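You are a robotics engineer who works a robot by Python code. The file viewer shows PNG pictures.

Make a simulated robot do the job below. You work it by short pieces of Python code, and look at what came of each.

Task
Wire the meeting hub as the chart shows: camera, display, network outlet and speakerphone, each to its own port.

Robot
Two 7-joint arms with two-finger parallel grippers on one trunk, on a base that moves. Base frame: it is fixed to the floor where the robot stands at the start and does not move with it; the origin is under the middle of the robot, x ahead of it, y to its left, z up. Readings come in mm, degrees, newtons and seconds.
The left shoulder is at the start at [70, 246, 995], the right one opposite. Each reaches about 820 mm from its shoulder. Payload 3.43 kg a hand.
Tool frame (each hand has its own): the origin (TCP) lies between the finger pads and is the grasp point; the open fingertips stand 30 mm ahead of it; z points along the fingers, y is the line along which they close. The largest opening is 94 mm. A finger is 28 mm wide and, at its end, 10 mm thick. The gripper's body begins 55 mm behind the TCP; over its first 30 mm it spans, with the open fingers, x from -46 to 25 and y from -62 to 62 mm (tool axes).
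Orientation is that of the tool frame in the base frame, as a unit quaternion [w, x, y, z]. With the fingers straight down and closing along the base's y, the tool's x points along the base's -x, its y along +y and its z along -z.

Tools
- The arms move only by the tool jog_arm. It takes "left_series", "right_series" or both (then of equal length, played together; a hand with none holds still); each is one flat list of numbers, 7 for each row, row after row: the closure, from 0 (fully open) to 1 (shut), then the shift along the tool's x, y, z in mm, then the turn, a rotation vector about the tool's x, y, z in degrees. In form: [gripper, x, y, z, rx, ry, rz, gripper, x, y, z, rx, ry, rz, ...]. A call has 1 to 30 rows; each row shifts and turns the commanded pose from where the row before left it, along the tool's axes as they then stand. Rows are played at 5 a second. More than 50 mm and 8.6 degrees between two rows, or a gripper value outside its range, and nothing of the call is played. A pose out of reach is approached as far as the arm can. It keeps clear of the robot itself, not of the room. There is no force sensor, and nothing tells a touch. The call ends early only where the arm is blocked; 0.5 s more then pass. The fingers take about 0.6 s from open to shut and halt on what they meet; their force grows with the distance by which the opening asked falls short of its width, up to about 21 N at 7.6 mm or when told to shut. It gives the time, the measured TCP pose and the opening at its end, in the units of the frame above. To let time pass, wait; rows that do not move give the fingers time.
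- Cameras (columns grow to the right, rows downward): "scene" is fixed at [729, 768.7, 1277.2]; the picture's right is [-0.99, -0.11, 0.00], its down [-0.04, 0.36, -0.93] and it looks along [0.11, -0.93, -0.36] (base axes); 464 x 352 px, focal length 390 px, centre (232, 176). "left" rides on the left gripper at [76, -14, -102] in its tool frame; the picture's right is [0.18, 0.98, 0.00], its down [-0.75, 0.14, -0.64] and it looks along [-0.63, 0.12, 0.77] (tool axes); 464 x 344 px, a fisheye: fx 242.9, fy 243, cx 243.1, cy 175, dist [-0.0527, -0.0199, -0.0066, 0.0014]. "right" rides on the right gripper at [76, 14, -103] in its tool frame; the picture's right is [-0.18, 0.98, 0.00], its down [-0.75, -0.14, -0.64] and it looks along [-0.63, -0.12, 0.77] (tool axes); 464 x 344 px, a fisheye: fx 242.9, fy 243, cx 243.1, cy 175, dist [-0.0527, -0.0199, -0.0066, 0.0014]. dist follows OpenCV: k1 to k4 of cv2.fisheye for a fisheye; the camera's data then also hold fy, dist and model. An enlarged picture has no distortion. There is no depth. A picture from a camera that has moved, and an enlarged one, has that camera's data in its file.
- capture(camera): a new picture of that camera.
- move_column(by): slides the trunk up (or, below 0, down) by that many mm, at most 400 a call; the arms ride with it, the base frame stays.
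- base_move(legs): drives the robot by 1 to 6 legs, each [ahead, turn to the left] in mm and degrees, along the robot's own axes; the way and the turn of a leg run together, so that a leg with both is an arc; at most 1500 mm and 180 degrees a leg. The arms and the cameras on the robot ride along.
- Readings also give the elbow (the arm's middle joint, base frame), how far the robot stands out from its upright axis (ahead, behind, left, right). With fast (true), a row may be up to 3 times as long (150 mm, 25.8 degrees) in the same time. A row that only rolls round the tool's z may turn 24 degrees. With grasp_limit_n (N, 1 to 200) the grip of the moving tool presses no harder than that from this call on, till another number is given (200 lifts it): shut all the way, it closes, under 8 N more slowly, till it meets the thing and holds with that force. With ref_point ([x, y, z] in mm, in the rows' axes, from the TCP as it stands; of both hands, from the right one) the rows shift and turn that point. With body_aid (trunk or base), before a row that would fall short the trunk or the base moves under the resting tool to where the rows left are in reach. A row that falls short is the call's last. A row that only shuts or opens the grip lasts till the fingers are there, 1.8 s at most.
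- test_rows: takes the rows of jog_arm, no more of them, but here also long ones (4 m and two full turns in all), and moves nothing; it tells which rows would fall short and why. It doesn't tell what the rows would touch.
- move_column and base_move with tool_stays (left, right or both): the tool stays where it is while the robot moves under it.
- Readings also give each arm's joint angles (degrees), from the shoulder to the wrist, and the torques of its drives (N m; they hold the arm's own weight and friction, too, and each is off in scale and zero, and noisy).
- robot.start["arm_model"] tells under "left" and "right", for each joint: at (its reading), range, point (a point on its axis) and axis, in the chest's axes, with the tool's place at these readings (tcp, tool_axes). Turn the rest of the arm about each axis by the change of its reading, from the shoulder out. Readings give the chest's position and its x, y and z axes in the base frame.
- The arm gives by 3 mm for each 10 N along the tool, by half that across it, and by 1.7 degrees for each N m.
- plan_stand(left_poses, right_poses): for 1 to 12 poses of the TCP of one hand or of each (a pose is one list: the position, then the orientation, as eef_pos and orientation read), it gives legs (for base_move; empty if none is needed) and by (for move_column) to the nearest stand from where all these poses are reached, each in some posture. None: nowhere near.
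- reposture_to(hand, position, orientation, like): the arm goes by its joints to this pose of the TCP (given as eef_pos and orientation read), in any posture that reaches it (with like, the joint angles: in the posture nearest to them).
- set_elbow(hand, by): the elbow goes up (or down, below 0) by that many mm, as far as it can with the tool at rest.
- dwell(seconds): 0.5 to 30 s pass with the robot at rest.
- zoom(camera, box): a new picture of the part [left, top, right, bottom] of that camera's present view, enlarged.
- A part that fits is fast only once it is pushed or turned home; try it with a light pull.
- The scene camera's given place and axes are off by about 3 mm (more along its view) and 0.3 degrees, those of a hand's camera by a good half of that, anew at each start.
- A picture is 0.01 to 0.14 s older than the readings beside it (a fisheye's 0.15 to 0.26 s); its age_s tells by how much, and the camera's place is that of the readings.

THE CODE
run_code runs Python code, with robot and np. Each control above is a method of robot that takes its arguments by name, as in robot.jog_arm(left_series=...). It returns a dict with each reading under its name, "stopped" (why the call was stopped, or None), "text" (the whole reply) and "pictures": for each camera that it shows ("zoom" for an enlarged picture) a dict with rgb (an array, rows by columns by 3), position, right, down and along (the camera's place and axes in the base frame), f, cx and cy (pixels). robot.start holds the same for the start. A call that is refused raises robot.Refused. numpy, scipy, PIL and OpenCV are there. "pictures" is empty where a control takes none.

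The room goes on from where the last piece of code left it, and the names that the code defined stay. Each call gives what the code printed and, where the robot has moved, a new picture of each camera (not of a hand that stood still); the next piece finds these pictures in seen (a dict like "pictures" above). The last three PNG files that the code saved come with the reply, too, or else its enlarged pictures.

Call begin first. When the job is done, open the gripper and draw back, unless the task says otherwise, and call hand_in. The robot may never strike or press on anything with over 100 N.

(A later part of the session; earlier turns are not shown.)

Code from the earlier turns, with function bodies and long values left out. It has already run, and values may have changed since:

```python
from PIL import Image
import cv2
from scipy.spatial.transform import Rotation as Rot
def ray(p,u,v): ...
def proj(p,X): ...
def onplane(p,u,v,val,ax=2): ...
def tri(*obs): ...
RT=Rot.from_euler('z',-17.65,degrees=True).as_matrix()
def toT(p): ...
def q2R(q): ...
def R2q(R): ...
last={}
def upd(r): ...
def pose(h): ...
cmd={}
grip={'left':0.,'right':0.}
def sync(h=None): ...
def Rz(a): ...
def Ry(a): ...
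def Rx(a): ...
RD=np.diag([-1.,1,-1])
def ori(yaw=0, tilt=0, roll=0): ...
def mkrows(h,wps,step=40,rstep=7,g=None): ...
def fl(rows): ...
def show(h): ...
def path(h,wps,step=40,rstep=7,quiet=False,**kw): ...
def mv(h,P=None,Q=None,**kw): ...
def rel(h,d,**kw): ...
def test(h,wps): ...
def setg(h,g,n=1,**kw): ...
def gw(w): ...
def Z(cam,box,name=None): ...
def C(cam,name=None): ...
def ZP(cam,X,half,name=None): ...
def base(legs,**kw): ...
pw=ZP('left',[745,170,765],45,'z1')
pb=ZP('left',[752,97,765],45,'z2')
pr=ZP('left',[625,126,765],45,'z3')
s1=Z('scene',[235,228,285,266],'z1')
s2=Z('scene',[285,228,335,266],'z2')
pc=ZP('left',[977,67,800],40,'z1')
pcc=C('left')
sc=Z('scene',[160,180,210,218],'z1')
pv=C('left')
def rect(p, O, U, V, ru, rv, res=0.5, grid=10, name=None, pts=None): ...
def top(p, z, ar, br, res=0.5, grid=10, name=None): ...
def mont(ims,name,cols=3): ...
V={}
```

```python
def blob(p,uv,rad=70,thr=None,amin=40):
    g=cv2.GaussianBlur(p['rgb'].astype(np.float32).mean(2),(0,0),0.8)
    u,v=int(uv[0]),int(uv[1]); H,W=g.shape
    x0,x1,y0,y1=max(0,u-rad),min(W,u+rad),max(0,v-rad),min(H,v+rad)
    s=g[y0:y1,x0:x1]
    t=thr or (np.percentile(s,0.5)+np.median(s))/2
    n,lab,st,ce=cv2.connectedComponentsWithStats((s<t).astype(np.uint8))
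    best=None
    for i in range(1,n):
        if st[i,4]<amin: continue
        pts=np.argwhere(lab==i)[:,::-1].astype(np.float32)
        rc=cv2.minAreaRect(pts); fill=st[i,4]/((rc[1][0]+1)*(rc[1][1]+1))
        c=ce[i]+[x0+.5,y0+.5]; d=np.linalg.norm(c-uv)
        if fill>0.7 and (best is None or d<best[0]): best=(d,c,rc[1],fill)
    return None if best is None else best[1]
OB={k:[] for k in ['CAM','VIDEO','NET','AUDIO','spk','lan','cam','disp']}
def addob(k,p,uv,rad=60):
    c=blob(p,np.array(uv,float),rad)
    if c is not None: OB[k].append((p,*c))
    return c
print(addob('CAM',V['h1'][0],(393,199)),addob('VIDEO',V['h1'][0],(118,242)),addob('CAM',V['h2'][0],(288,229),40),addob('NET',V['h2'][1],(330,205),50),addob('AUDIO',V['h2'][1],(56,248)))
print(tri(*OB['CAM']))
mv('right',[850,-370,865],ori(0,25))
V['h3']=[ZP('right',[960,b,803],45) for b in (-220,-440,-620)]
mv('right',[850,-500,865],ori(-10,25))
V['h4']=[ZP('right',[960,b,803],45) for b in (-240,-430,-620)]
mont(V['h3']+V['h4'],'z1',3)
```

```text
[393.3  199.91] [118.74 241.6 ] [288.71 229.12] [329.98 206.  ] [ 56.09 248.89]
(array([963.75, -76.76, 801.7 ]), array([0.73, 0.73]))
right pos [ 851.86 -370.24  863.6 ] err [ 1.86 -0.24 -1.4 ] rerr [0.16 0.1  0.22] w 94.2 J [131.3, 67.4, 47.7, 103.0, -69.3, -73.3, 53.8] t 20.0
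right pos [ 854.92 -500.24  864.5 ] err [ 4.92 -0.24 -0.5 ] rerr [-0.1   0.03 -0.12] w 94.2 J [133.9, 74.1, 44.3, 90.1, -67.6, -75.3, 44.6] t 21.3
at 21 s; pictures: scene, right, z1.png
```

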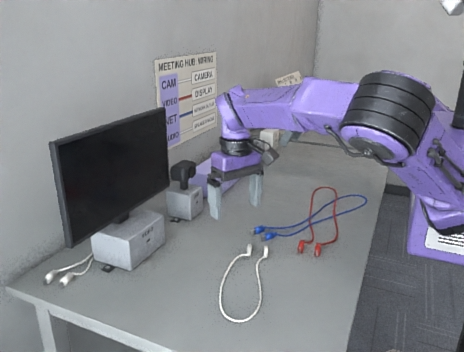

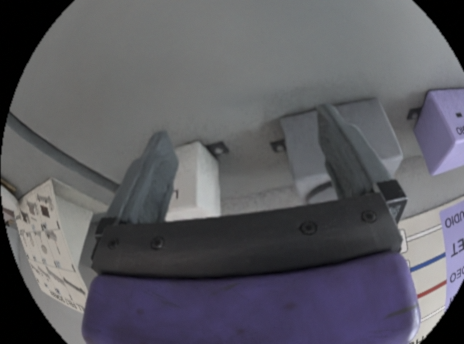

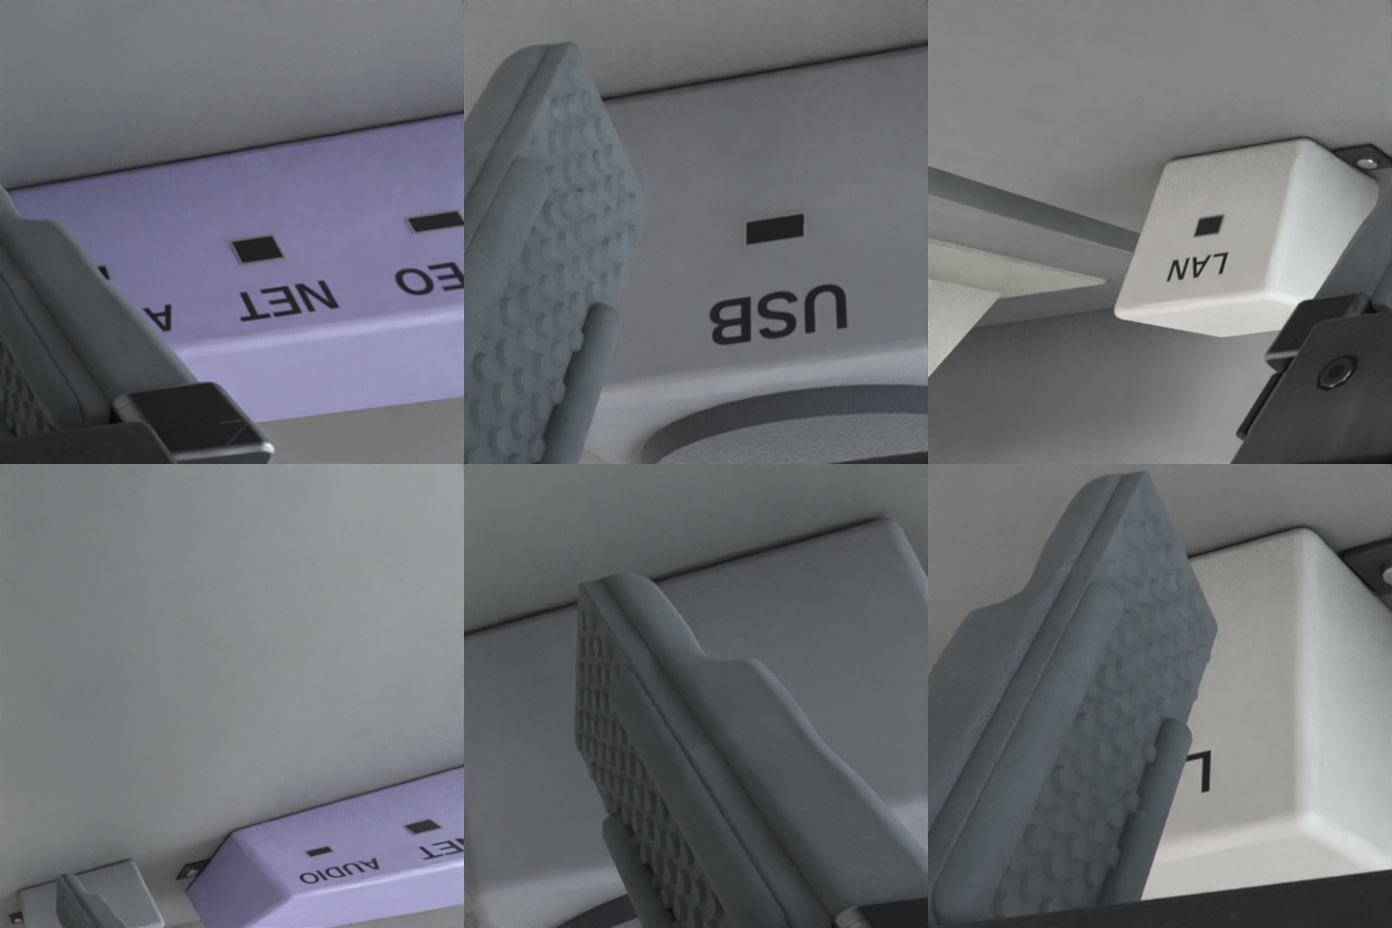

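```python
print(addob('NET',V['h3'][0],(258,249),40),addob('spk',V['h3'][1],(311,228)),addob('lan',V['h3'][2],(282,225),30),addob('NET',V['h4'][0],(423,362),25),addob('AUDIO',V['h4'][0],(319,387),22))
def blend(h,k=0.6):
    p,R=pose(h); P,Q=cmd[h]
    cmd[h]=(P+k*(p-P),Q@Rot.from_rotvec(k*0.5*Rot.from_matrix(Q.T@R).as_rotvec()).as_matrix())
blend('right');blend('left')
mv('right',[850,-570,865],ori(-15,25)); blend('right')
V['h5']=[ZP('right',[960,b,803],45) for b in (-430,-615)]
mv('right',[850,-470,865],ori(12,25)); blend('right')
V['h6']=[ZP('right',[960,b,803],45) for b in (-430,-615)]
mont(V['h5']+V['h6'],'z1',2)
print(tri(*OB['NET']),tri(*OB['AUDIO']))
```

```text
[257.36 249.54] [310.87 229.19] [281.09 225.78] [422.49 362.84] [319.07 387.52]
right pos [ 850.27 -569.4   862.8 ] err [ 0.27  0.6  -2.2 ] rerr [-0.05  0.21 -0.04] w 94.2 J [128.7, 76.3, 49.8, 80.3, -66.8, -77.0, 39.1] t 22.2
right pos [ 847.28 -469.3   866.9 ] err [-2.72  0.7   1.9 ] rerr [ 0.46 -0.01 -0.23] w 94.2 J [129.7, 76.7, 50.7, 91.6, -60.6, -76.0, 21.1] t 23.5
(array([ 960.06, -192.31,  803.68]), array([0.45, 0.44, 0.64])) (array([ 959.02, -248.72,  804.37]), array([0.46, 0.46]))
at 24 s; pictures: scene, right, z1.png
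```

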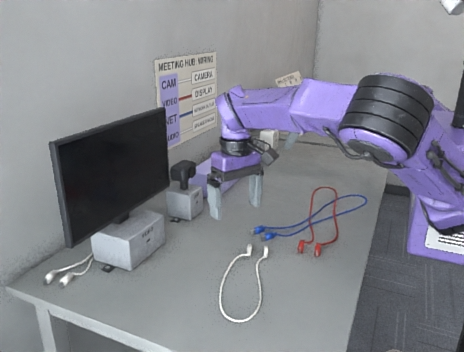

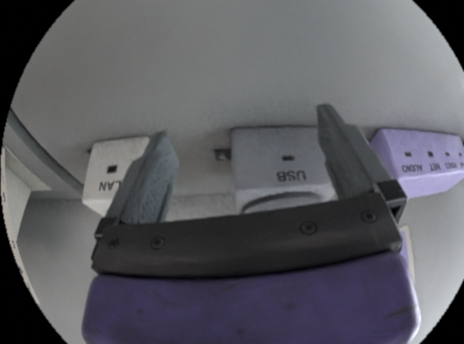

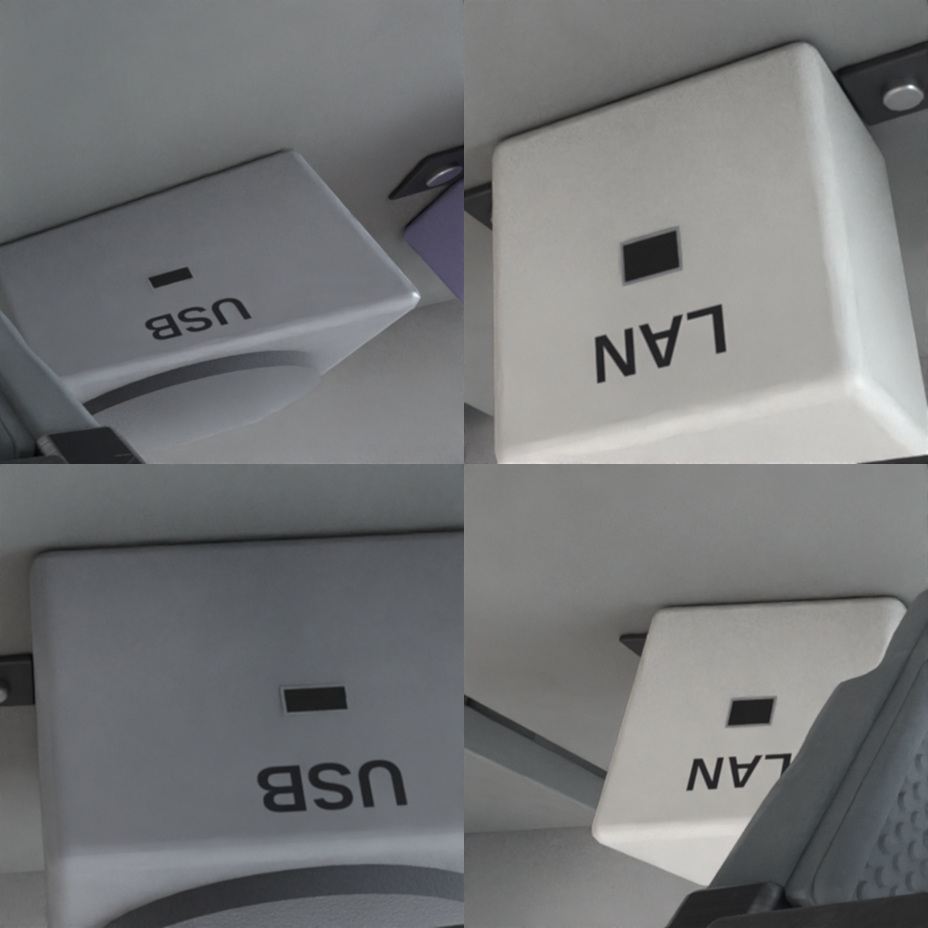

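```python
print(addob('spk',V['h5'][0],(170,277),35),addob('lan',V['h5'][1],(187,255),50),addob('spk',V['h6'][0],(315,235),50),addob('lan',V['h6'][1],(288,248),35))
print('spk',tri(*OB['spk']));print('lan',tri(*OB['lan']))
def edge(p,uv1,uv2,z=759):
    A=onplane(p,*uv1,z);B=onplane(p,*uv2,z); d=A-B
    if d[1]<0:d=-d
    print(A,B,'yaw',round(np.degrees(np.arctan2(-d[0],d[1])),2))
print('hub');edge(V['h1'][0],(0,92),(464,15));edge(V['h2'][1],(0,91),(372,27));edge(V['h3'][0],(8,188),(464,114))
print('spk');edge(V['h3'][1],(140,99),(464,44));edge(V['h6'][0],(45,87),(464,66));edge(V['h5'][0],(0,243),(280,150))
print('lan');edge(V['h5'][1],(40,139),(330,43));edge(V['h6'][1],(205,141),(425,133))
print('cam');edge(pc,(220,0),(464,40));edge(pcc,(210,110),(272,119))
```

```text
[170.53 277.63] [186.95 256.41] [315.51 235.29] [286.92 248.  ]
spk (array([ 950.53, -420.8 ,  809.39]), array([1.71, 6.42, 7.83]))
lan (array([ 951.45, -615.01,  810.18]), array([1.64, 6.16, 7.66]))
hub
[ 964.84 -159.16  759.  ] [965.77 -55.82 759.  ] yaw -0.51
[ 961.47 -257.53  759.  ] [ 961.69 -174.07  759.  ] yaw -0.15
[ 961.26 -264.56  759.  ] [ 963.15 -104.08  759.  ] yaw -0.67
spk
[ 963.28 -470.33  759.  ] [ 963.15 -388.19  759.  ] yaw 0.09
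[ 962.9  -467.13  759.  ] [ 959.59 -367.07  759.  ] yaw 1.9
[ 961.83 -474.38  759.  ] [ 963.16 -367.81  759.  ] yaw -0.71
lan
[ 963.38 -665.46  759.  ] [ 964.11 -588.19  759.  ] yaw -0.54
[ 966.92 -651.1   759.  ] [ 966.17 -575.66  759.  ] yaw 0.57
cam
[967.03  58.29 759.  ] [966.43 103.09 759.  ] yaw 0.77
[967.61  42.24 759.  ] [965.7  107.03 759.  ] yaw 1.7
at 24 s; pictures: none, as the robot has not moved
```

```python
def dw(s=0.6): return upd(robot.dwell(seconds=s))
print(V['h6'][0]['position'],V['h6'][1]['position'])
for i in range(3):
    dw(0.6); show('right')
    p=ZP('right',[960,-430,803],45); c=blob(p,np.array([315,235.]),70)
    print(p['position'],p['along']*100,p['f'],p['cx'],p['cy'],c,onplane(p,*c,962,0), last['chest position'])
for k in ('spk','lan','NET','AUDIO','CAM'):
    print(k,[onplane(*o,962,0) for o in OB[k]])
```

```text
[ 733.9  -478.08  927.6 ] [ 733.9  -478.08  927.6 ]
right pos [ 847.24 -469.83  866.9 ] err [-1.13 -0.26  0.76] rerr [ 0.21 -0.   -0.14] w 94.2 J [129.7, 76.7, 50.8, 91.6, -60.5, -76.0, 21.1] t 24.1
[ 733.83 -478.53  927.6 ] [ 90.18   6.85 -42.66] 1184.3 85.7 316.6 [269.96 238.43] [ 962.   -418.87  802.56] [270.2, -88.6, 994.9]
right pos [ 847.65 -469.81  866.  ] err [-0.72 -0.23 -0.14] rerr [ 0.21 -0.   -0.14] w 94.2 J [129.7, 76.7, 50.7, 91.5, -60.5, -75.9, 21.1] t 24.7
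[ 735.72 -479.18  927.3 ] [ 90.2    6.79 -42.64] 1180.8 80.5 321.6 [268.08 244.24] [ 962.   -419.37  803.6 ] [270.2, -88.6, 994.9]
right pos [ 847.74 -469.78  866.1 ] err [-0.62 -0.2  -0.04] rerr [ 0.21 -0.   -0.14] w 94.2 J [129.7, 76.7, 50.7, 91.5, -60.5, -75.9, 21.1] t 25.3
[ 735.69 -479.09  927.4 ] [ 90.2    6.79 -42.64] 1180.8 80.5 321.6 [268.08 244.78] [ 962.   -419.29  803.81] [270.2, -88.6, 994.9]
spk [array([ 962.  , -426.23,  803.28]), array([ 962.  , -422.4 ,  803.75]), array([ 962.  , -409.15,  802.09])]
lan [array([ 962.  , -630.72,  804.05]), array([ 962.  , -626.69,  803.61]), array([ 962.  , -612.42,  805.44])]
NET [array([ 962.  , -191.71,  802.07]), array([ 962.  , -191.29,  802.41]), array([ 962.  , -189.83,  803.26])]
AUDIO [array([ 962.  , -248.94,  802.12]), array([ 962.  , -245.92,  803.2 ])]
CAM [array([962.  , -76.82, 803.55]), array([962.  , -77.79, 801.88])]
at 25 s; pictures: scene, 096_zoom.png, 099_zoom.png, 102_zoom.png
```

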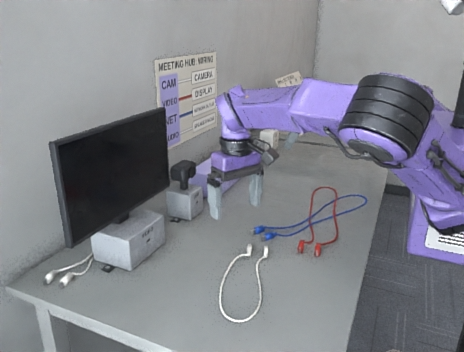

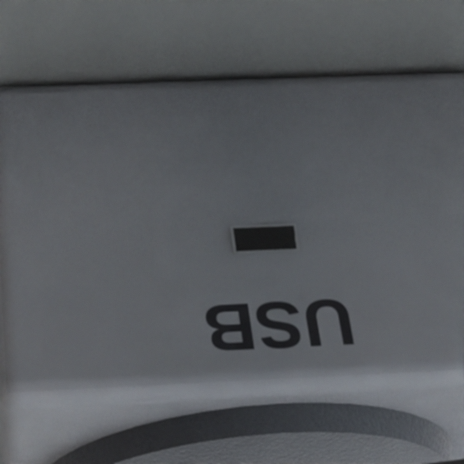

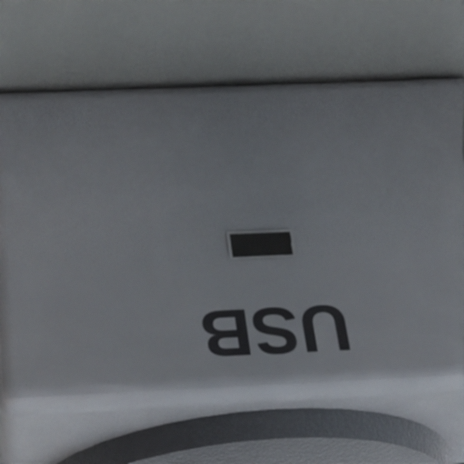

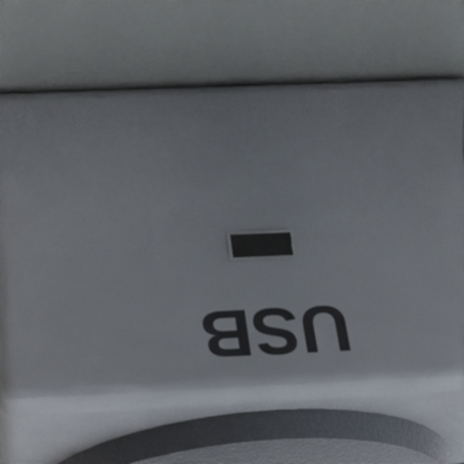

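```python
PORT=dict(CAM=[962,-76,803],VIDEO=[962,-132,803],NET=[962,-189,803],AUDIO=[962,-245,803],spk=[962,-419,803],lan=[962,-623,803],cam=[963,77,803],disp=[963,305,803])
def settle(h,s=1.0,k=0.6):
    dw(s); blend(h,k)
mv('right',[760,-300,920],ori(0,0))
mv('left',[700,380,950],ori(-30,0))
settle('right');blend('left')
for P,y in (([770,86,795],55),([735,108,795],55),([716,185,795],105),([716,185,795],-75),([644,127,795],85),([606,125,795],85)):
    print(P,y,end=' '); test('right',[([750,-50,900],ori(y/2,0)),(P,ori(y,0))])
print()
for P in ([850,-60,795],[800,-60,795],[700,-100,795]):
    print(P,end=' '); test('left',[([750,150,900],ori(0,0)),(P,ori(0,0)),(None,ori(0,0,-45))])
    print(P,end=' '); test('left',[([750,150,900],ori(0,0)),(P,ori(0,0)),(None,ori(0,0,45))])
```

```text
right pos [ 759.12 -301.74  920.9 ] err [-0.88 -1.74  0.9 ] rerr [-0.11  0.02  0.3 ] w 94.2 J [142.4, 57.9, 45.8, 106.2, -32.3, -104.4, 70.2] t 27.0
left pos [700.66 380.03 950.1 ] err [0.66 0.03 0.1 ] rerr [ 0.06 -0.15 -0.  ] w 93.9 J [162.7, 76.7, 35.4, 112.5, -27.0, -125.4, 44.4] t 28.4
[770, 86, 795] 55 every row is in reach
[735, 108, 795] 55 every row is in reach
[716, 185, 795] 105 every row is in reach
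[716, 185, 795] -75 right hand would fall short: row 2 (row 2: the arm would meet the robot's body; short by 7.0 mm and 1.0 degrees; another posture of the arm reaches the last pose; with body_aid the robot looks for a place from which the rows are in reach)
[644, 127, 795] 85 every row is in reach
[606, 125, 795] 85 every row is in reach

[850, -60, 795] every row is in reach
[850, -60, 795] left hand would fall short: row 3 (row 3: joint 2 at its end (1 is at the shoulder); short by 0.0 mm and 26.0 degrees; no clear posture reaches the last pose from here; it does with the base 200.0 mm ahead and 0.0 to the left; it does with the tool turned by [-25.0, -8.0, -15.0] degrees about the base axes; with body_aid the robot looks for a place from which the rows are in reach)
[800, -60, 795] every row is in reach
[800, -60, 795] left hand would fall short: row 3 (row 3: joint 2 at its end (1 is at the shoulder); short by 1.0 mm and 9.0 degrees; no clear posture reaches the last pose from here; it does with the base 200.0 mm ahead and 0.0 to the left; it does with the tool turned by [-12.0, -4.0, -7.0] degrees about the base axes; with body_aid the robot looks for a place from which the rows are in reach)
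[700, -100, 795] every row is in reach
[700, -100, 795] left hand would fall short: row 3 (row 3: the arm would meet the other arm; short by 0.0 mm and 12.0 degrees; no clear posture reaches the last pose from here; it does with the tool turned by [-14.0, 5.0, 0.0] degrees about the base axes; with body_aid the robot looks for a place from which the rows are in reach)
at 29 s; pictures: scene, right, left
```

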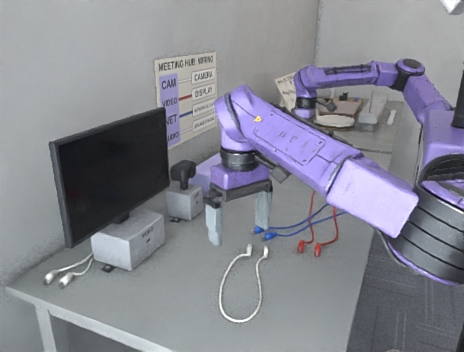

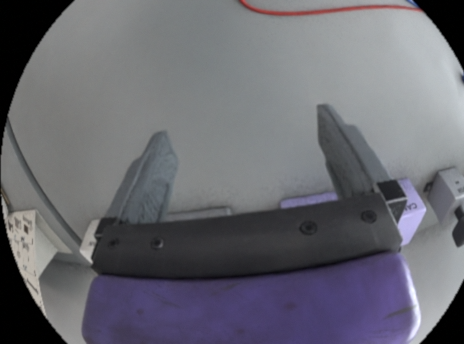

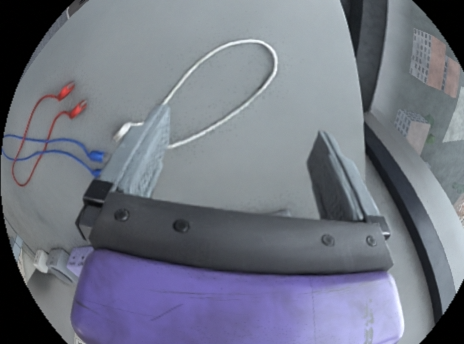

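```python
ZT=759
path('right',[([750,-50,900],ori(28,0)),([752,90,850],ori(57,0))]); settle('right')
p=ZP('right',[757,95,770],70)
mont([p,top(p,ZT+16,(700,815),(40,155),0.25)],'z1')
```

```text
right pos [751.68  90.05 853.4 ] err [-0.32  0.05  3.4 ] rerr [ 0.25 -0.03 -0.17] w 94.2 J [113.6, -1.2, 70.7, 77.8, -34.9, -92.3, 42.3] t 32.4
at 33 s; pictures: scene, right, z1.png
```

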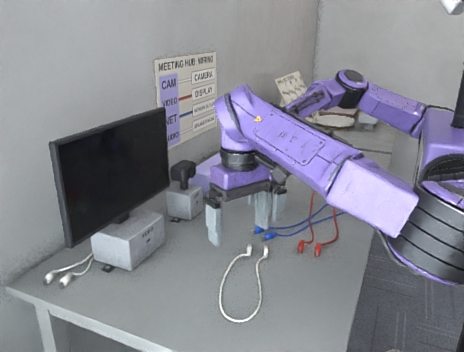

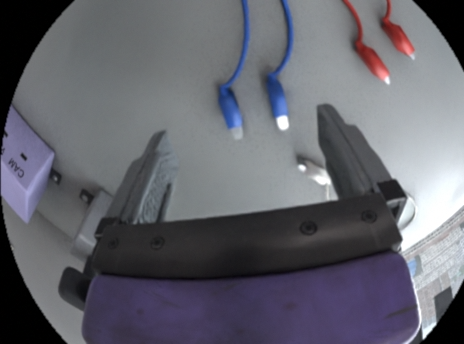

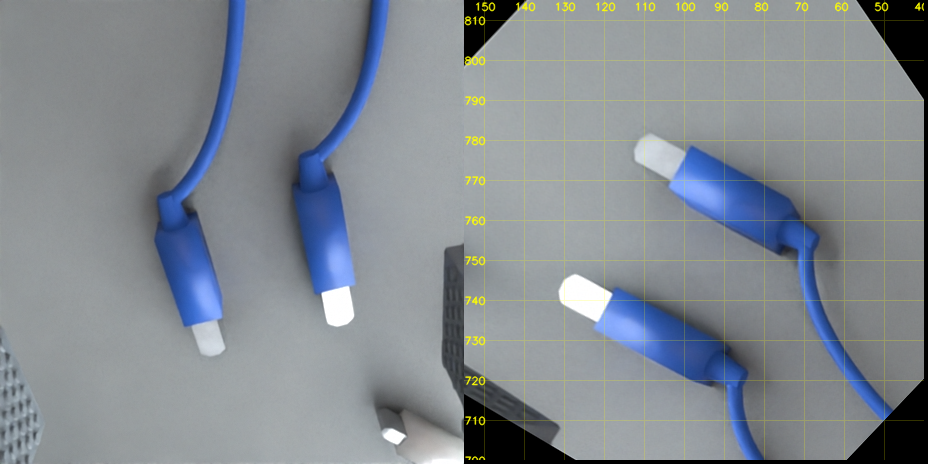

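```python
grip['right']=gw(30)
mv('right',[767.5,90,820],ori(61,0)); settle('right')
mv('right',[767.5,90,797],ori(61,0)); settle('right'); show('right')
a1=ZP('right',[767,90,772],45); a2=ZP('scene',[767,90,772],25)
print(last['right_joint torques'])
mont([a1,a2],'z1')
```

```text
right pos [768.1   90.24 822.1 ] err [0.6  0.24 2.1 ] rerr [-0.02  0.36 -0.08] w 29.8 J [108.6, -2.6, 70.1, 73.6, -38.5, -91.7, 36.1] t 34.3
right pos [769.21  91.01 795.3 ] err [ 1.71  1.01 -1.7 ] rerr [-0.13 -0.3  -0.08] w 29.8 J [106.6, -2.7, 68.4, 74.1, -41.3, -87.8, 34.9] t 36.2
right pos [769.34  90.95 795.3 ] err [ 0.74  0.38 -0.68] rerr [-0.09 -0.21 -0.06] w 29.8 J [106.6, -2.7, 68.4, 74.1, -41.3, -87.8, 34.9] t 37.2
[12.61, 3.61, 6.59, -3.28, -0.01, -0.03, 0.09]
at 37 s; pictures: scene, right, z1.png
```

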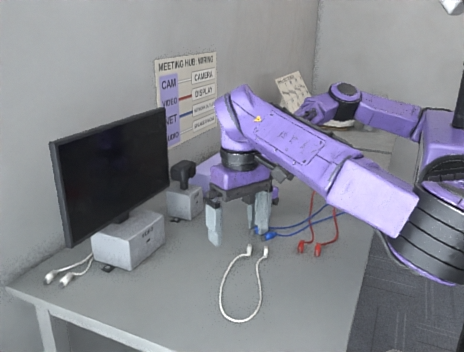

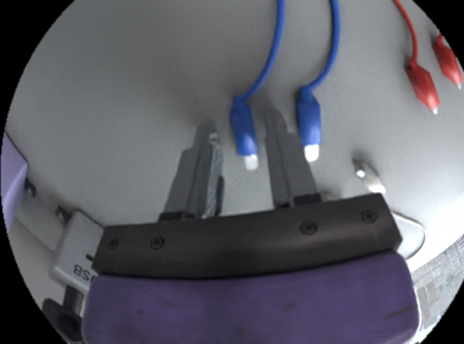

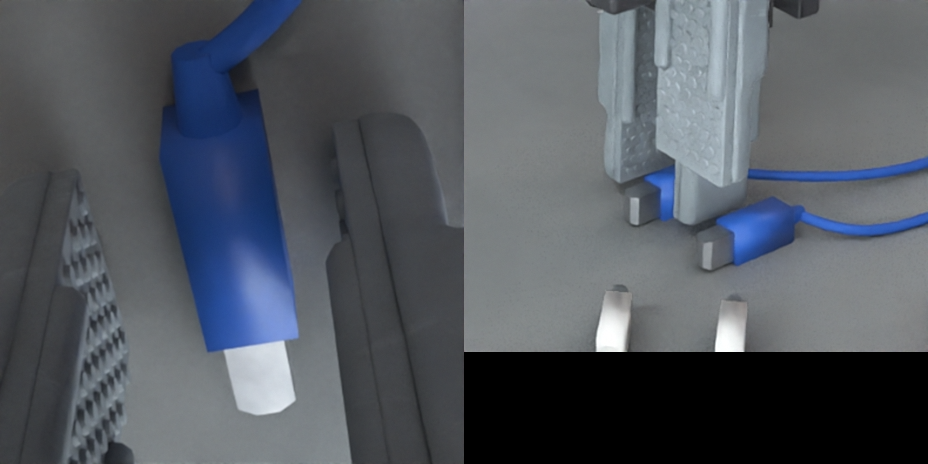

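```python
box=[200,85,290,175]
def gray(p): return p['rgb'].astype(np.float32).mean(2)
def match(g0,g1,uv,h=25,s=40):
    u,v=int(uv[0]),int(uv[1]); T=g0[v-h:v+h,u-h:u+h]
    y0,x0=max(0,v-h-s),max(0,u-h-s)
    M=cv2.matchTemplate(g1[y0:v+h+s,x0:u+h+s],T,cv2.TM_CCOEFF_NORMED); y,x=np.unravel_index(M.argmax(),M.shape)
    def sub(a,b,c): return 0.5*(a-c)/(a-2*b+c)
    dx=sub(*M[y,x-1:x+2]) if 0<x<M.shape[1]-1 else 0; dy=sub(*M[y-1:y+2,x]) if 0<y<M.shape[0]-1 else 0
    return np.array([x+dx+x0+h-u,y+dy+y0+h-v]),M.max()
p0=Z('right',box); g0=gray(p0); uv=proj(p0,[773.5,101,775]); print(uv)
prev=0
for i in range(7):
    rel('right',[0,0,-1.5],quiet=True); dw(0.7)
    p1=Z('right',box); d,sc_=match(g0,gray(p1),uv,35,70)
    print(round(cmd['right'][0][2],1),pose('right')[0],d,round(sc_,2),last['right_joint torques'])
    if i>0 and abs(d[1]-prev)<2.0: break
    prev=d[1]
mont([p0,p1],'z1')
```

```text
[244.77 367.07]
794.5 [769.59  90.82 793.8 ] [-0.25  8.76] 1.0 [12.85, 3.79, 6.45, -3.1, 0.0, -0.05, 0.08]
793.0 [768.02  89.48 792.2 ] [-3.68 18.71] 1.0 [12.77, 3.18, 6.5, -3.15, 0.0, -0.04, 0.09]
791.5 [767.86  91.31 790.6 ] [-11.43  24.94] 0.99 [12.77, 3.81, 6.5, -3.06, -0.01, -0.04, 0.09]
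790.0 [768.11  91.18 790.3 ] [-14.17  28.74] 0.99 [11.73, 2.62, 5.74, -2.34, 0.22, -0.12, 0.12]
788.5 [768.36  91.05 790.3 ] [-13.12  28.62] 0.99 [11.06, 3.24, 4.66, -2.54, -0.01, -0.2, 0.11]
at 43 s; pictures: scene, right, z1.png
```

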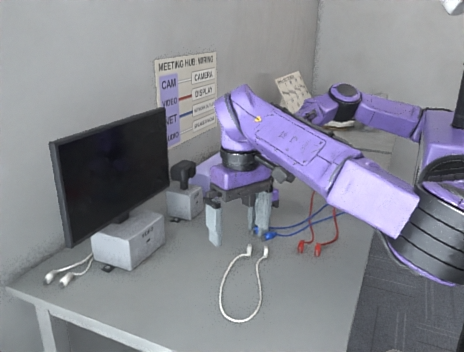

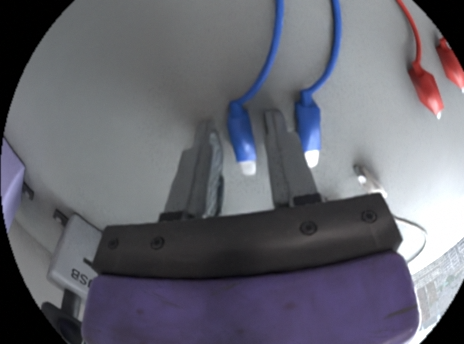

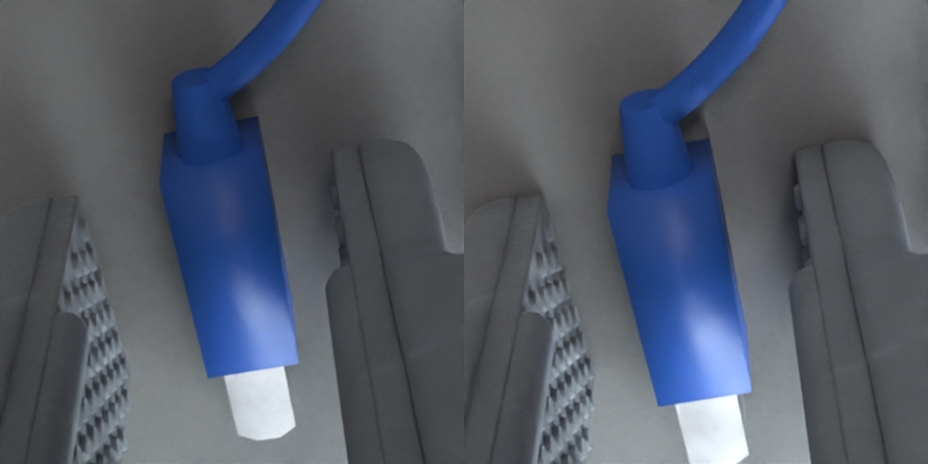

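```python
ZT=760.2
def goto(h,P,Q=None,tol=0.7,n=4,quiet=False,**kw):
    # closed loop on the readings
    P=np.array(P,float); Q=cmd[h][1] if Q is None else Q
    mv(h,P,Q,quiet=True,**kw); dw(0.7)
    for i in range(n):
        p,R=pose(h); e=P-p; er=np.degrees(Rot.from_matrix(Q.T@R).magnitude())
        if np.abs(e).max()<tol and er<0.7: break
        blend(h,0.8); mv(h,P,Q,quiet=True); dw(0.7)
    if not quiet: show(h)
goto('right',[768,90.5,800.5],ori(61,0),tol=1.0)
setg('right',1.0,2); dw(0.6)
a1=ZP('right',[767,90,772],45)
rel('right',[0,0,40]); dw(0.8)
a2=ZP('right',[767,90,812],45); a3=ZP('scene',[767,90,812],25)
mont([a1,a2,a3],'z1')
```

```text
right pos [767.09  90.44 800.4 ] err [-0.91 -0.06 -0.1 ] rerr [0.36 0.02 0.02] w 30.2 J [106.5, -2.4, 69.3, 74.6, -41.8, -89.1, 36.1] t 47.2
right width 10.7
right pos [766.64  92.19 843.4 ] err [-1.36  1.69  2.9 ] rerr [-0.6   0.26 -0.08] w 10.7 J [110.7, -2.4, 70.7, 73.5, -35.5, -93.2, 36.2] t 49.3
at 50 s; pictures: scene, right, z1.png
```

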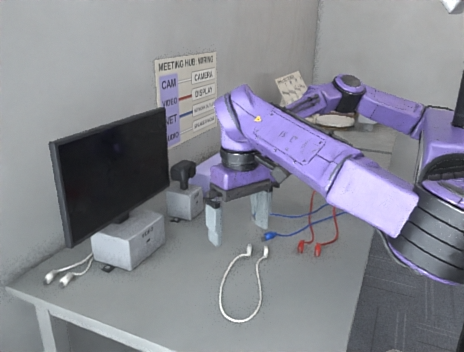

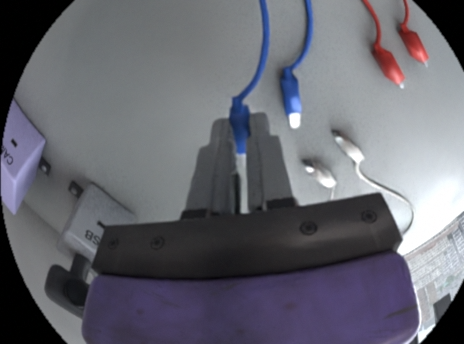

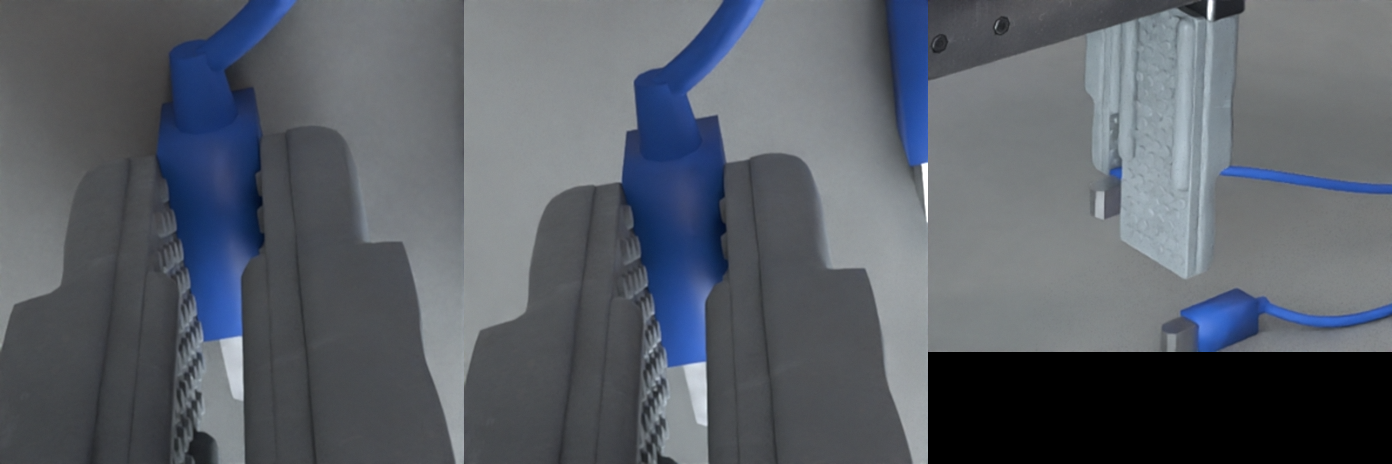

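```python
path('right',[([790,0,880],ori(40,0)),([830,-380,870],ori(0,0))]); settle('right')
for ro in (52,-52):
    test('right',[(None,ori(0,0,ro)),([830,-380,792],None)])
```

```text
right pos [ 827.79 -379.69  873.8 ] err [-2.21  0.31  3.8 ] rerr [0.02 0.11 0.07] w 10.7 J [128.1, 56.3, 48.6, 86.8, -38.4, -100.3, 52.8] t 53.2
every row is in reach
every row is in reach
at 54 s; pictures: scene, right
```

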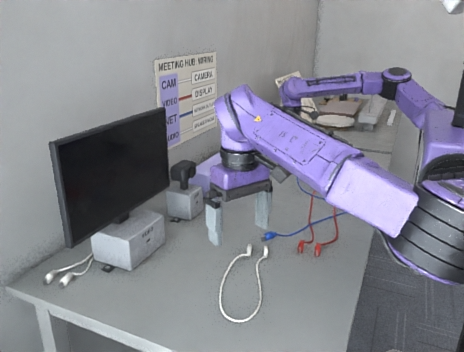

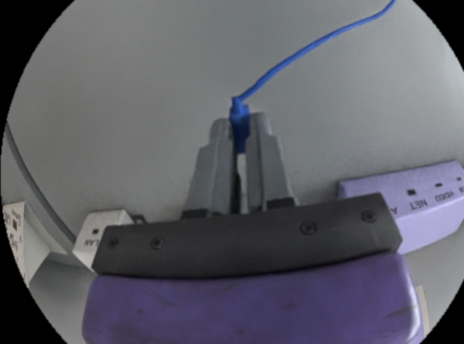

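```python
test('left',[([620,300,1130],ori(-10,0))])
mv('left',[620,300,1130],ori(-10,0))
mv('right',[830,-380,830],ori(0,0,52)); settle('right')
print('elbow',RT.T@np.array(last['right_elbow']))
goto('right',[830,-380,800],ori(0,0,52),tol=1.5)
a1=ZP('right',[830,-352,775],55); a2=ZP('scene',[830,-360,785],30)
mont([a1,a2],'z1')
```

```text
every row is in reach
left pos [ 621.95  300.21 1128.  ] err [ 1.95  0.21 -2.  ] rerr [0.17 0.2  0.12] w 93.9 J [170.7, 61.3, 54.0, 106.3, 23.8, -158.5, 103.2] t 56.0
right pos [ 830.59 -380.58  828.9 ] err [ 0.59 -0.58 -1.1 ] rerr [-0.21  0.09  0.21] w 10.7 J [106.1, 63.9, 57.6, 66.8, 6.9, -99.0, 19.4] t 58.1
elbow [ 501.88 -495.24 1018.  ]
right pos [ 831.47 -380.72  799.9 ] err [ 1.47 -0.72 -0.1 ] rerr [-0.05  0.19  0.23] w 10.7 J [102.7, 62.6, 56.8, 65.3, 7.3, -96.6, 15.1] t 61.8
at 62 s; pictures: scene, right, left, z1.png
```

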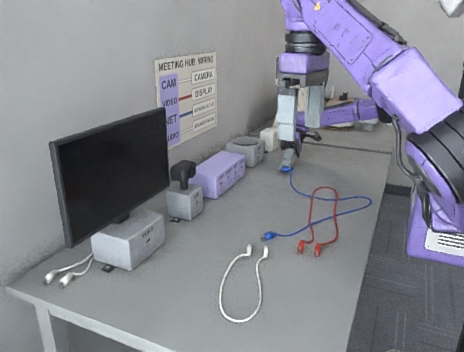

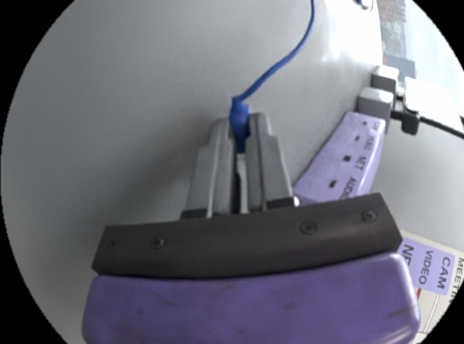

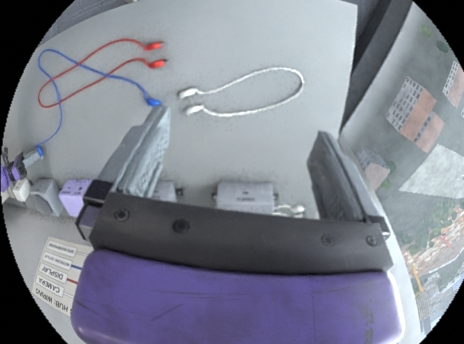

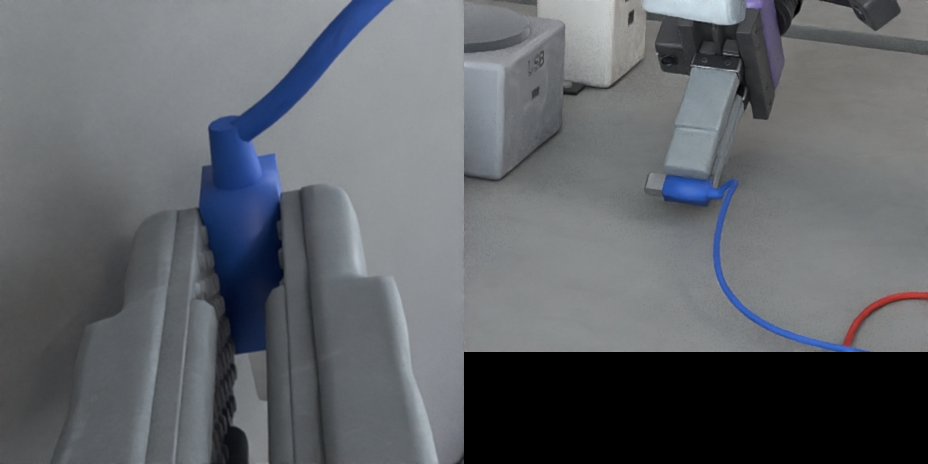

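```python
goto('right',[830,-380,792.5],ori(0,0,52),tol=1.2)
grip['right']=gw(17)
y=cmd['right'][1][:,1]
rel('right',y*2.0); dw(0.7)
a1=ZP('right',[830,-352,770],55); a2=ZP('scene',[830,-360,775],25)
rel('right',[0,-22,1],step=4); 
rel('right',[0,-10,25]); dw(1.0)
a3=ZP('right',[830,-352,770],55); a4=ZP('scene',[830,-360,775],25)
mont([a1,a2,a3,a4],'z1',2)
```

```text
right pos [ 830.75 -380.42  792.4 ] err [ 0.75 -0.42 -0.1 ] rerr [-0.05  0.19  0.23] w 10.7 J [101.9, 62.5, 56.5, 65.2, 7.3, -95.9, 13.9] t 64.3
right pos [ 828.71 -379.29  794.  ] err [-1.29 -0.52 -0.08] rerr [-0.19 -0.23 -0.2 ] w 16.8 J [102.1, 62.8, 56.6, 65.9, 7.1, -95.3, 13.6] t 65.2
right pos [ 829.81 -400.87  794.4 ] err [-0.19 -0.1  -0.68] rerr [-0.19 -0.23 -0.2 ] w 16.8 J [101.1, 62.0, 56.4, 60.7, 10.1, -100.1, 13.2] t 67.6
right pos [ 829.75 -411.59  819.5 ] err [-0.25 -0.82 -0.58] rerr [-0.18 -0.28 -0.1 ] w 16.8 J [104.1, 62.5, 56.2, 59.7, 11.2, -104.1, 16.7] t 68.2
at 69 s; pictures: scene, right, z1.png
```

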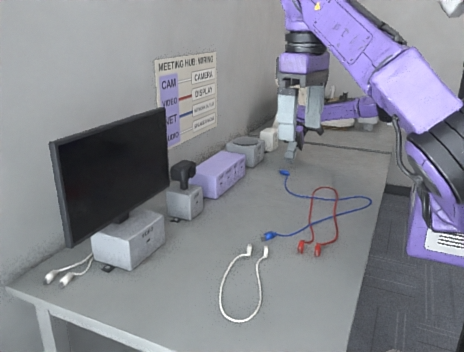

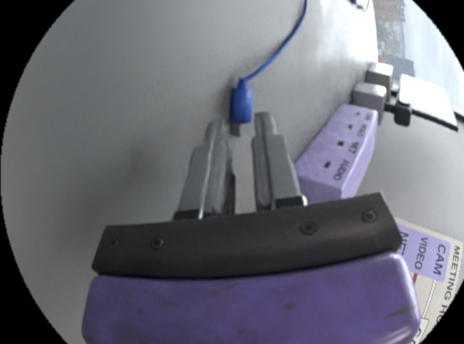

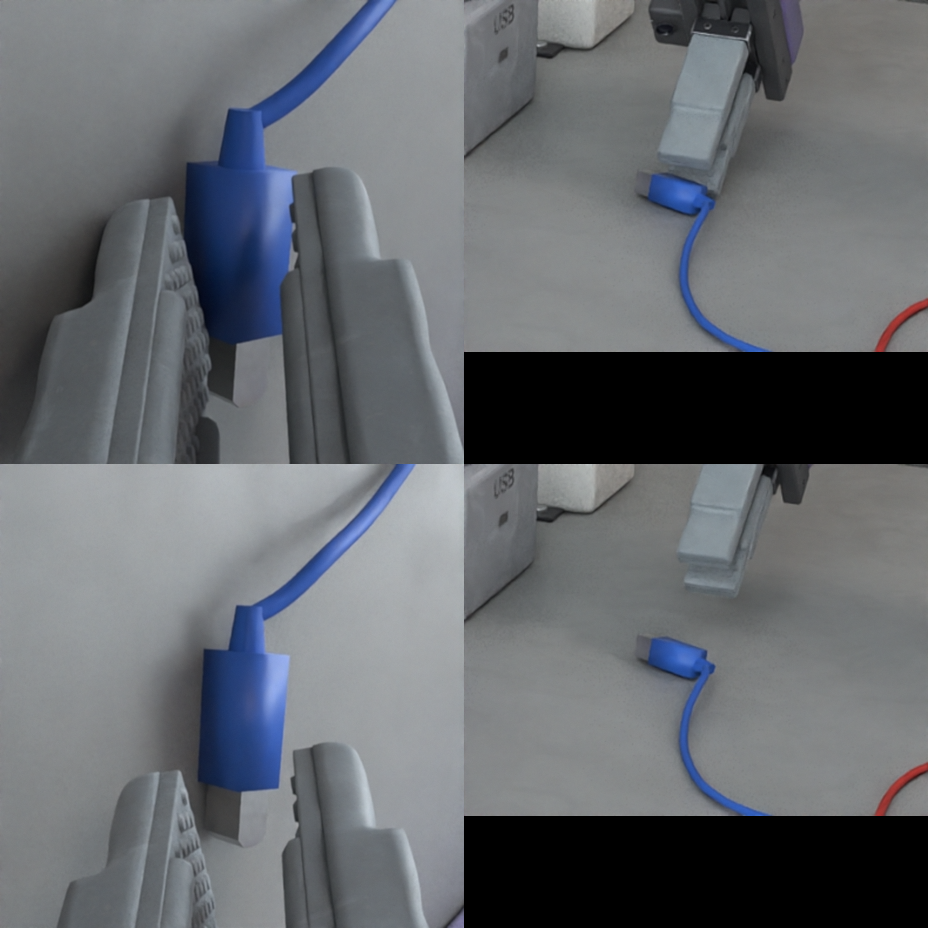

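```python
mv('right',[800,-380,900],ori(0,0)); blend('right')
TAU=20; ZC=21; Z1=24; XC1=6; XC2=-23.5
def hand2(Sp,Rp,xc=None):
    R=Rp@ori(0,TAU); return np.array(Sp,float)+Rp@[XC2 if xc is None else xc,0,0]-R@[0,0,ZC],R
def hand1(Sp,Rp,h):
    R=Rp@Rx(-90 if h=='left' else 90)@RD; return np.array(Sp,float)+Rp@[XC1,0,0]-R@[0,0,Z1],R
def trows(h,wps,g):
    p,R=cmd[h]; rows=[]
    for P,Q in wps:
        P=p if P is None else np.array(P,float); Q=R if Q is None else Q
        rows.append([g,*(R.T@(P-p)),*Rot.from_matrix(R.T@Q).as_rotvec(degrees=True)]); p,R=P,Q
    return fl(rows)
for Sp in ([780,0,900],[720,0,900]):
    Rp=Rx(45)
    P1,R1=hand1(Sp,Rp,'left'); P2,R2=hand2(Sp,Rp)
    r=robot.test_rows(left_series=trows('left',[([750,150,950],ori(0,0)),(P1,R1),(P1,R1),(P1,R1)],gw(12)),right_series=trows('right',[(None,None),(P2-R2[:,2]*100,R2),(P2-R2[:,2]*30,R2),(P2,R2)],gw(34)))
    print(r['text'])
```

```text
right pos [ 801.61 -379.2   900.7 ] err [1.61 0.8  0.7 ] rerr [ 0.08 -0.24  0.41] w 16.8 J [135.4, 60.4, 46.9, 92.6, -36.1, -105.8, 57.4] t 71.2
every row is in reach
every row is in reach
at 71 s; pictures: scene, right
```

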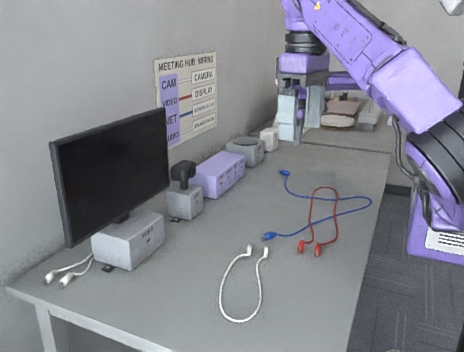

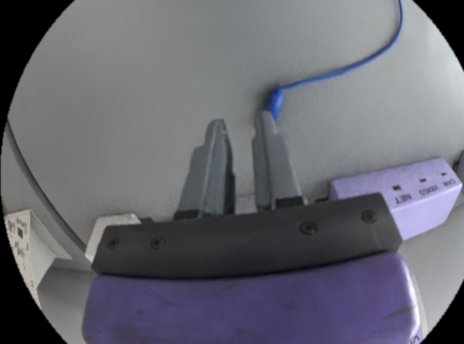

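```python
DIM=dict(blue=(25,16,12,12,11.7,8),white=(28,16,9,10,12,4.5),red=(28,20,11,10,14,4.5))
def boxedges(x0,x1,w,t):
    c=[(x,y,z) for x in (x0,x1) for y in (-w/2,w/2) for z in (-t/2,t/2)]
    return [(np.array(c[i]),np.array(c[j])) for i in range(8) for j in range(i+1,8) if sum(c[i][k]!=c[j][k] for k in range(3))==1]
def overlay(p,Sp,Rp,kind,im=None,col=(0,255,0)):
    L,W,T,l,w,t=DIM[kind]; im=np.ascontiguousarray(p['rgb'].copy()) if im is None else im
    ov=im.copy()
    for A,B in boxedges(-L,0,W,T)+boxedges(0,l,w,t):
        a=proj(p,Sp+Rp@A)-.5;b=proj(p,Sp+Rp@B)-.5
        cv2.line(ov,tuple(int(x*16) for x in a),tuple(int(x*16) for x in b),col,1,cv2.LINE_AA,4)
    return cv2.addWeighted(im,0.4,ov,0.6,0)
def upright(a,b,yaw,kind): return np.array([a,b,ZT+DIM[kind][1]/2]),Rz(yaw)@Rx(90)
def hover(h,a,b,yaw,kind,z=835,name='z1',back=5):
    d=Rz(yaw)[:,0]
    mv(h,np.array([a,b,z])+d*back,ori(yaw,0)); settle(h)
    p=ZP(h,np.array([a,b,ZT+10])-d*12,45)
    mont([overlay(p,*upright(a,b,yaw,kind),kind),top(p,ZT+DIM[kind][1],(a-40,a+40),(b-40,b+40),0.125,5)],name)
    return p
grip['left']=gw(40)
path('left',[([700,180,960],ori(30,0))])
p=hover('left',738,120,61,'blue')
```

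```text
left pos [701.76 178.69 959.6 ] err [ 1.76 -1.31 -0.4 ] rerr [-0.02  0.23 -0.05] w 39.6 J [137.6, 50.2, 64.4, 115.2, -23.1, -109.5, 123.4] t 72.9
left pos [738.56 125.02 834.  ] err [-1.86  0.64 -1.  ] rerr [-0.19  0.17  0.17] w 39.6 J [124.1, 37.0, 57.5, 111.1, -42.7, -85.5, 148.3] t 74.4
at 75 s; pictures: scene, left, z1.png
```

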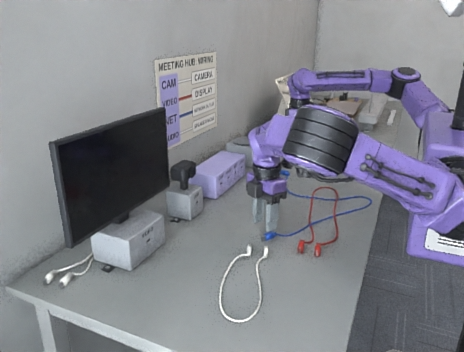

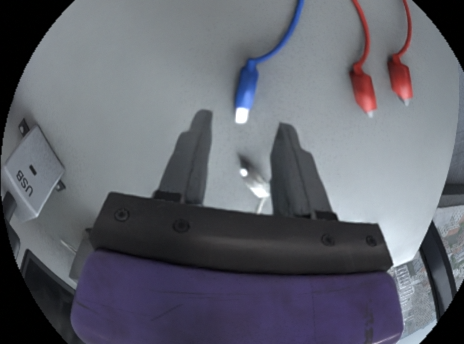

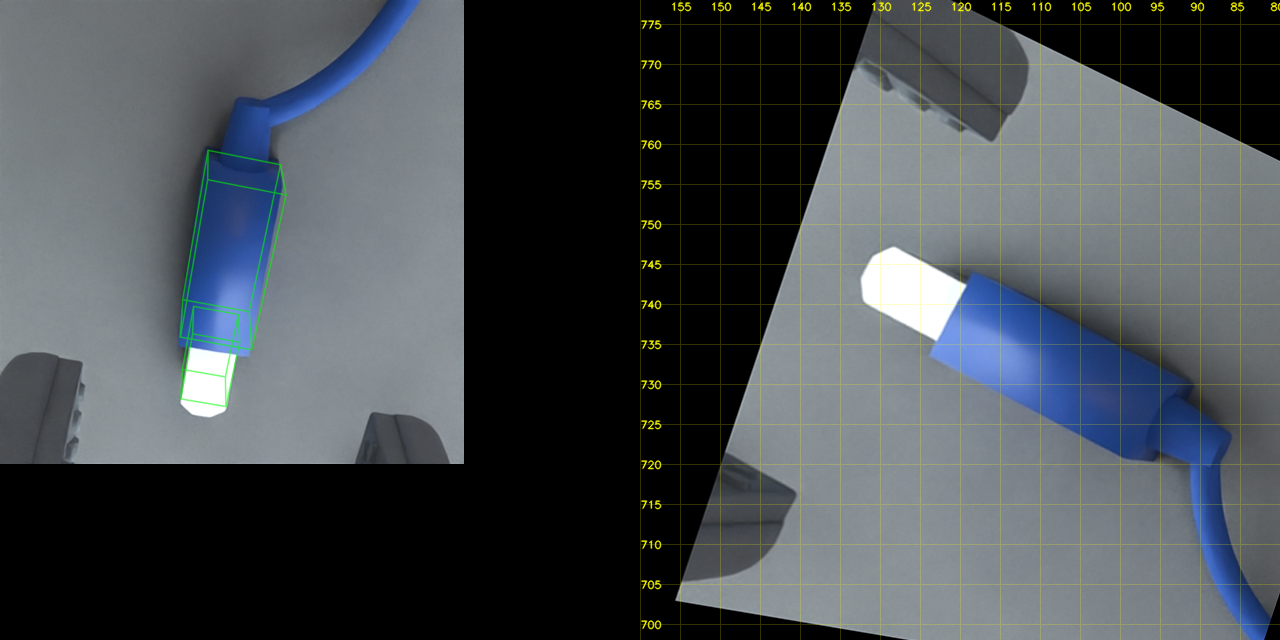

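```python
def marks(p,pts,im=None,col=(255,0,0)):
    im=np.ascontiguousarray(p['rgb'].copy()) if im is None else im
    for X in pts:
        u,v=proj(p,X); cv2.drawMarker(im,(int(u),int(v)),col,cv2.MARKER_CROSS,9,1)
    return im
def fing(h):
    P,R=pose(h); w=last[h+'_width']/2
    return [P+R@[x,y,30] for x in (14,-14) for y in (-w,w)]
def down1(h,a,b,yaw,kind,op=26):
    d=Rz(yaw)[:,0]; grip[h]=gw(op)
    P=np.array([a,b,0])+d*XC1
    zt=ZT+DIM[kind][1]/2+Z1
    mv(h,P+[0,0,zt+24],ori(yaw,0),quiet=True); settle(h,0.6)
    goto(h,P+[0,0,zt],ori(yaw,0),tol=0.8)
    Sp,Rp=upright(a,b,yaw,kind)
    p=ZP(h,Sp-d*8,45); s=ZP('scene',Sp,22)
    mont([marks(p,fing(h),overlay(p,Sp,Rp,kind)),s],'z1')
    return p,s
DIM['blue']=(27,16,11.5,12,11.7,8)
p,s=down1('left',739,121.2,62,'blue')
```

```text
left pos [741.58 125.77 791.9 ] err [-0.24 -0.73 -0.3 ] rerr [-0.32 -0.13 -0.32] w 25.9 J [120.4, 35.7, 55.0, 110.8, -48.6, -80.2, 149.0] t 83.5
at 83 s; pictures: scene, left, z1.png
```

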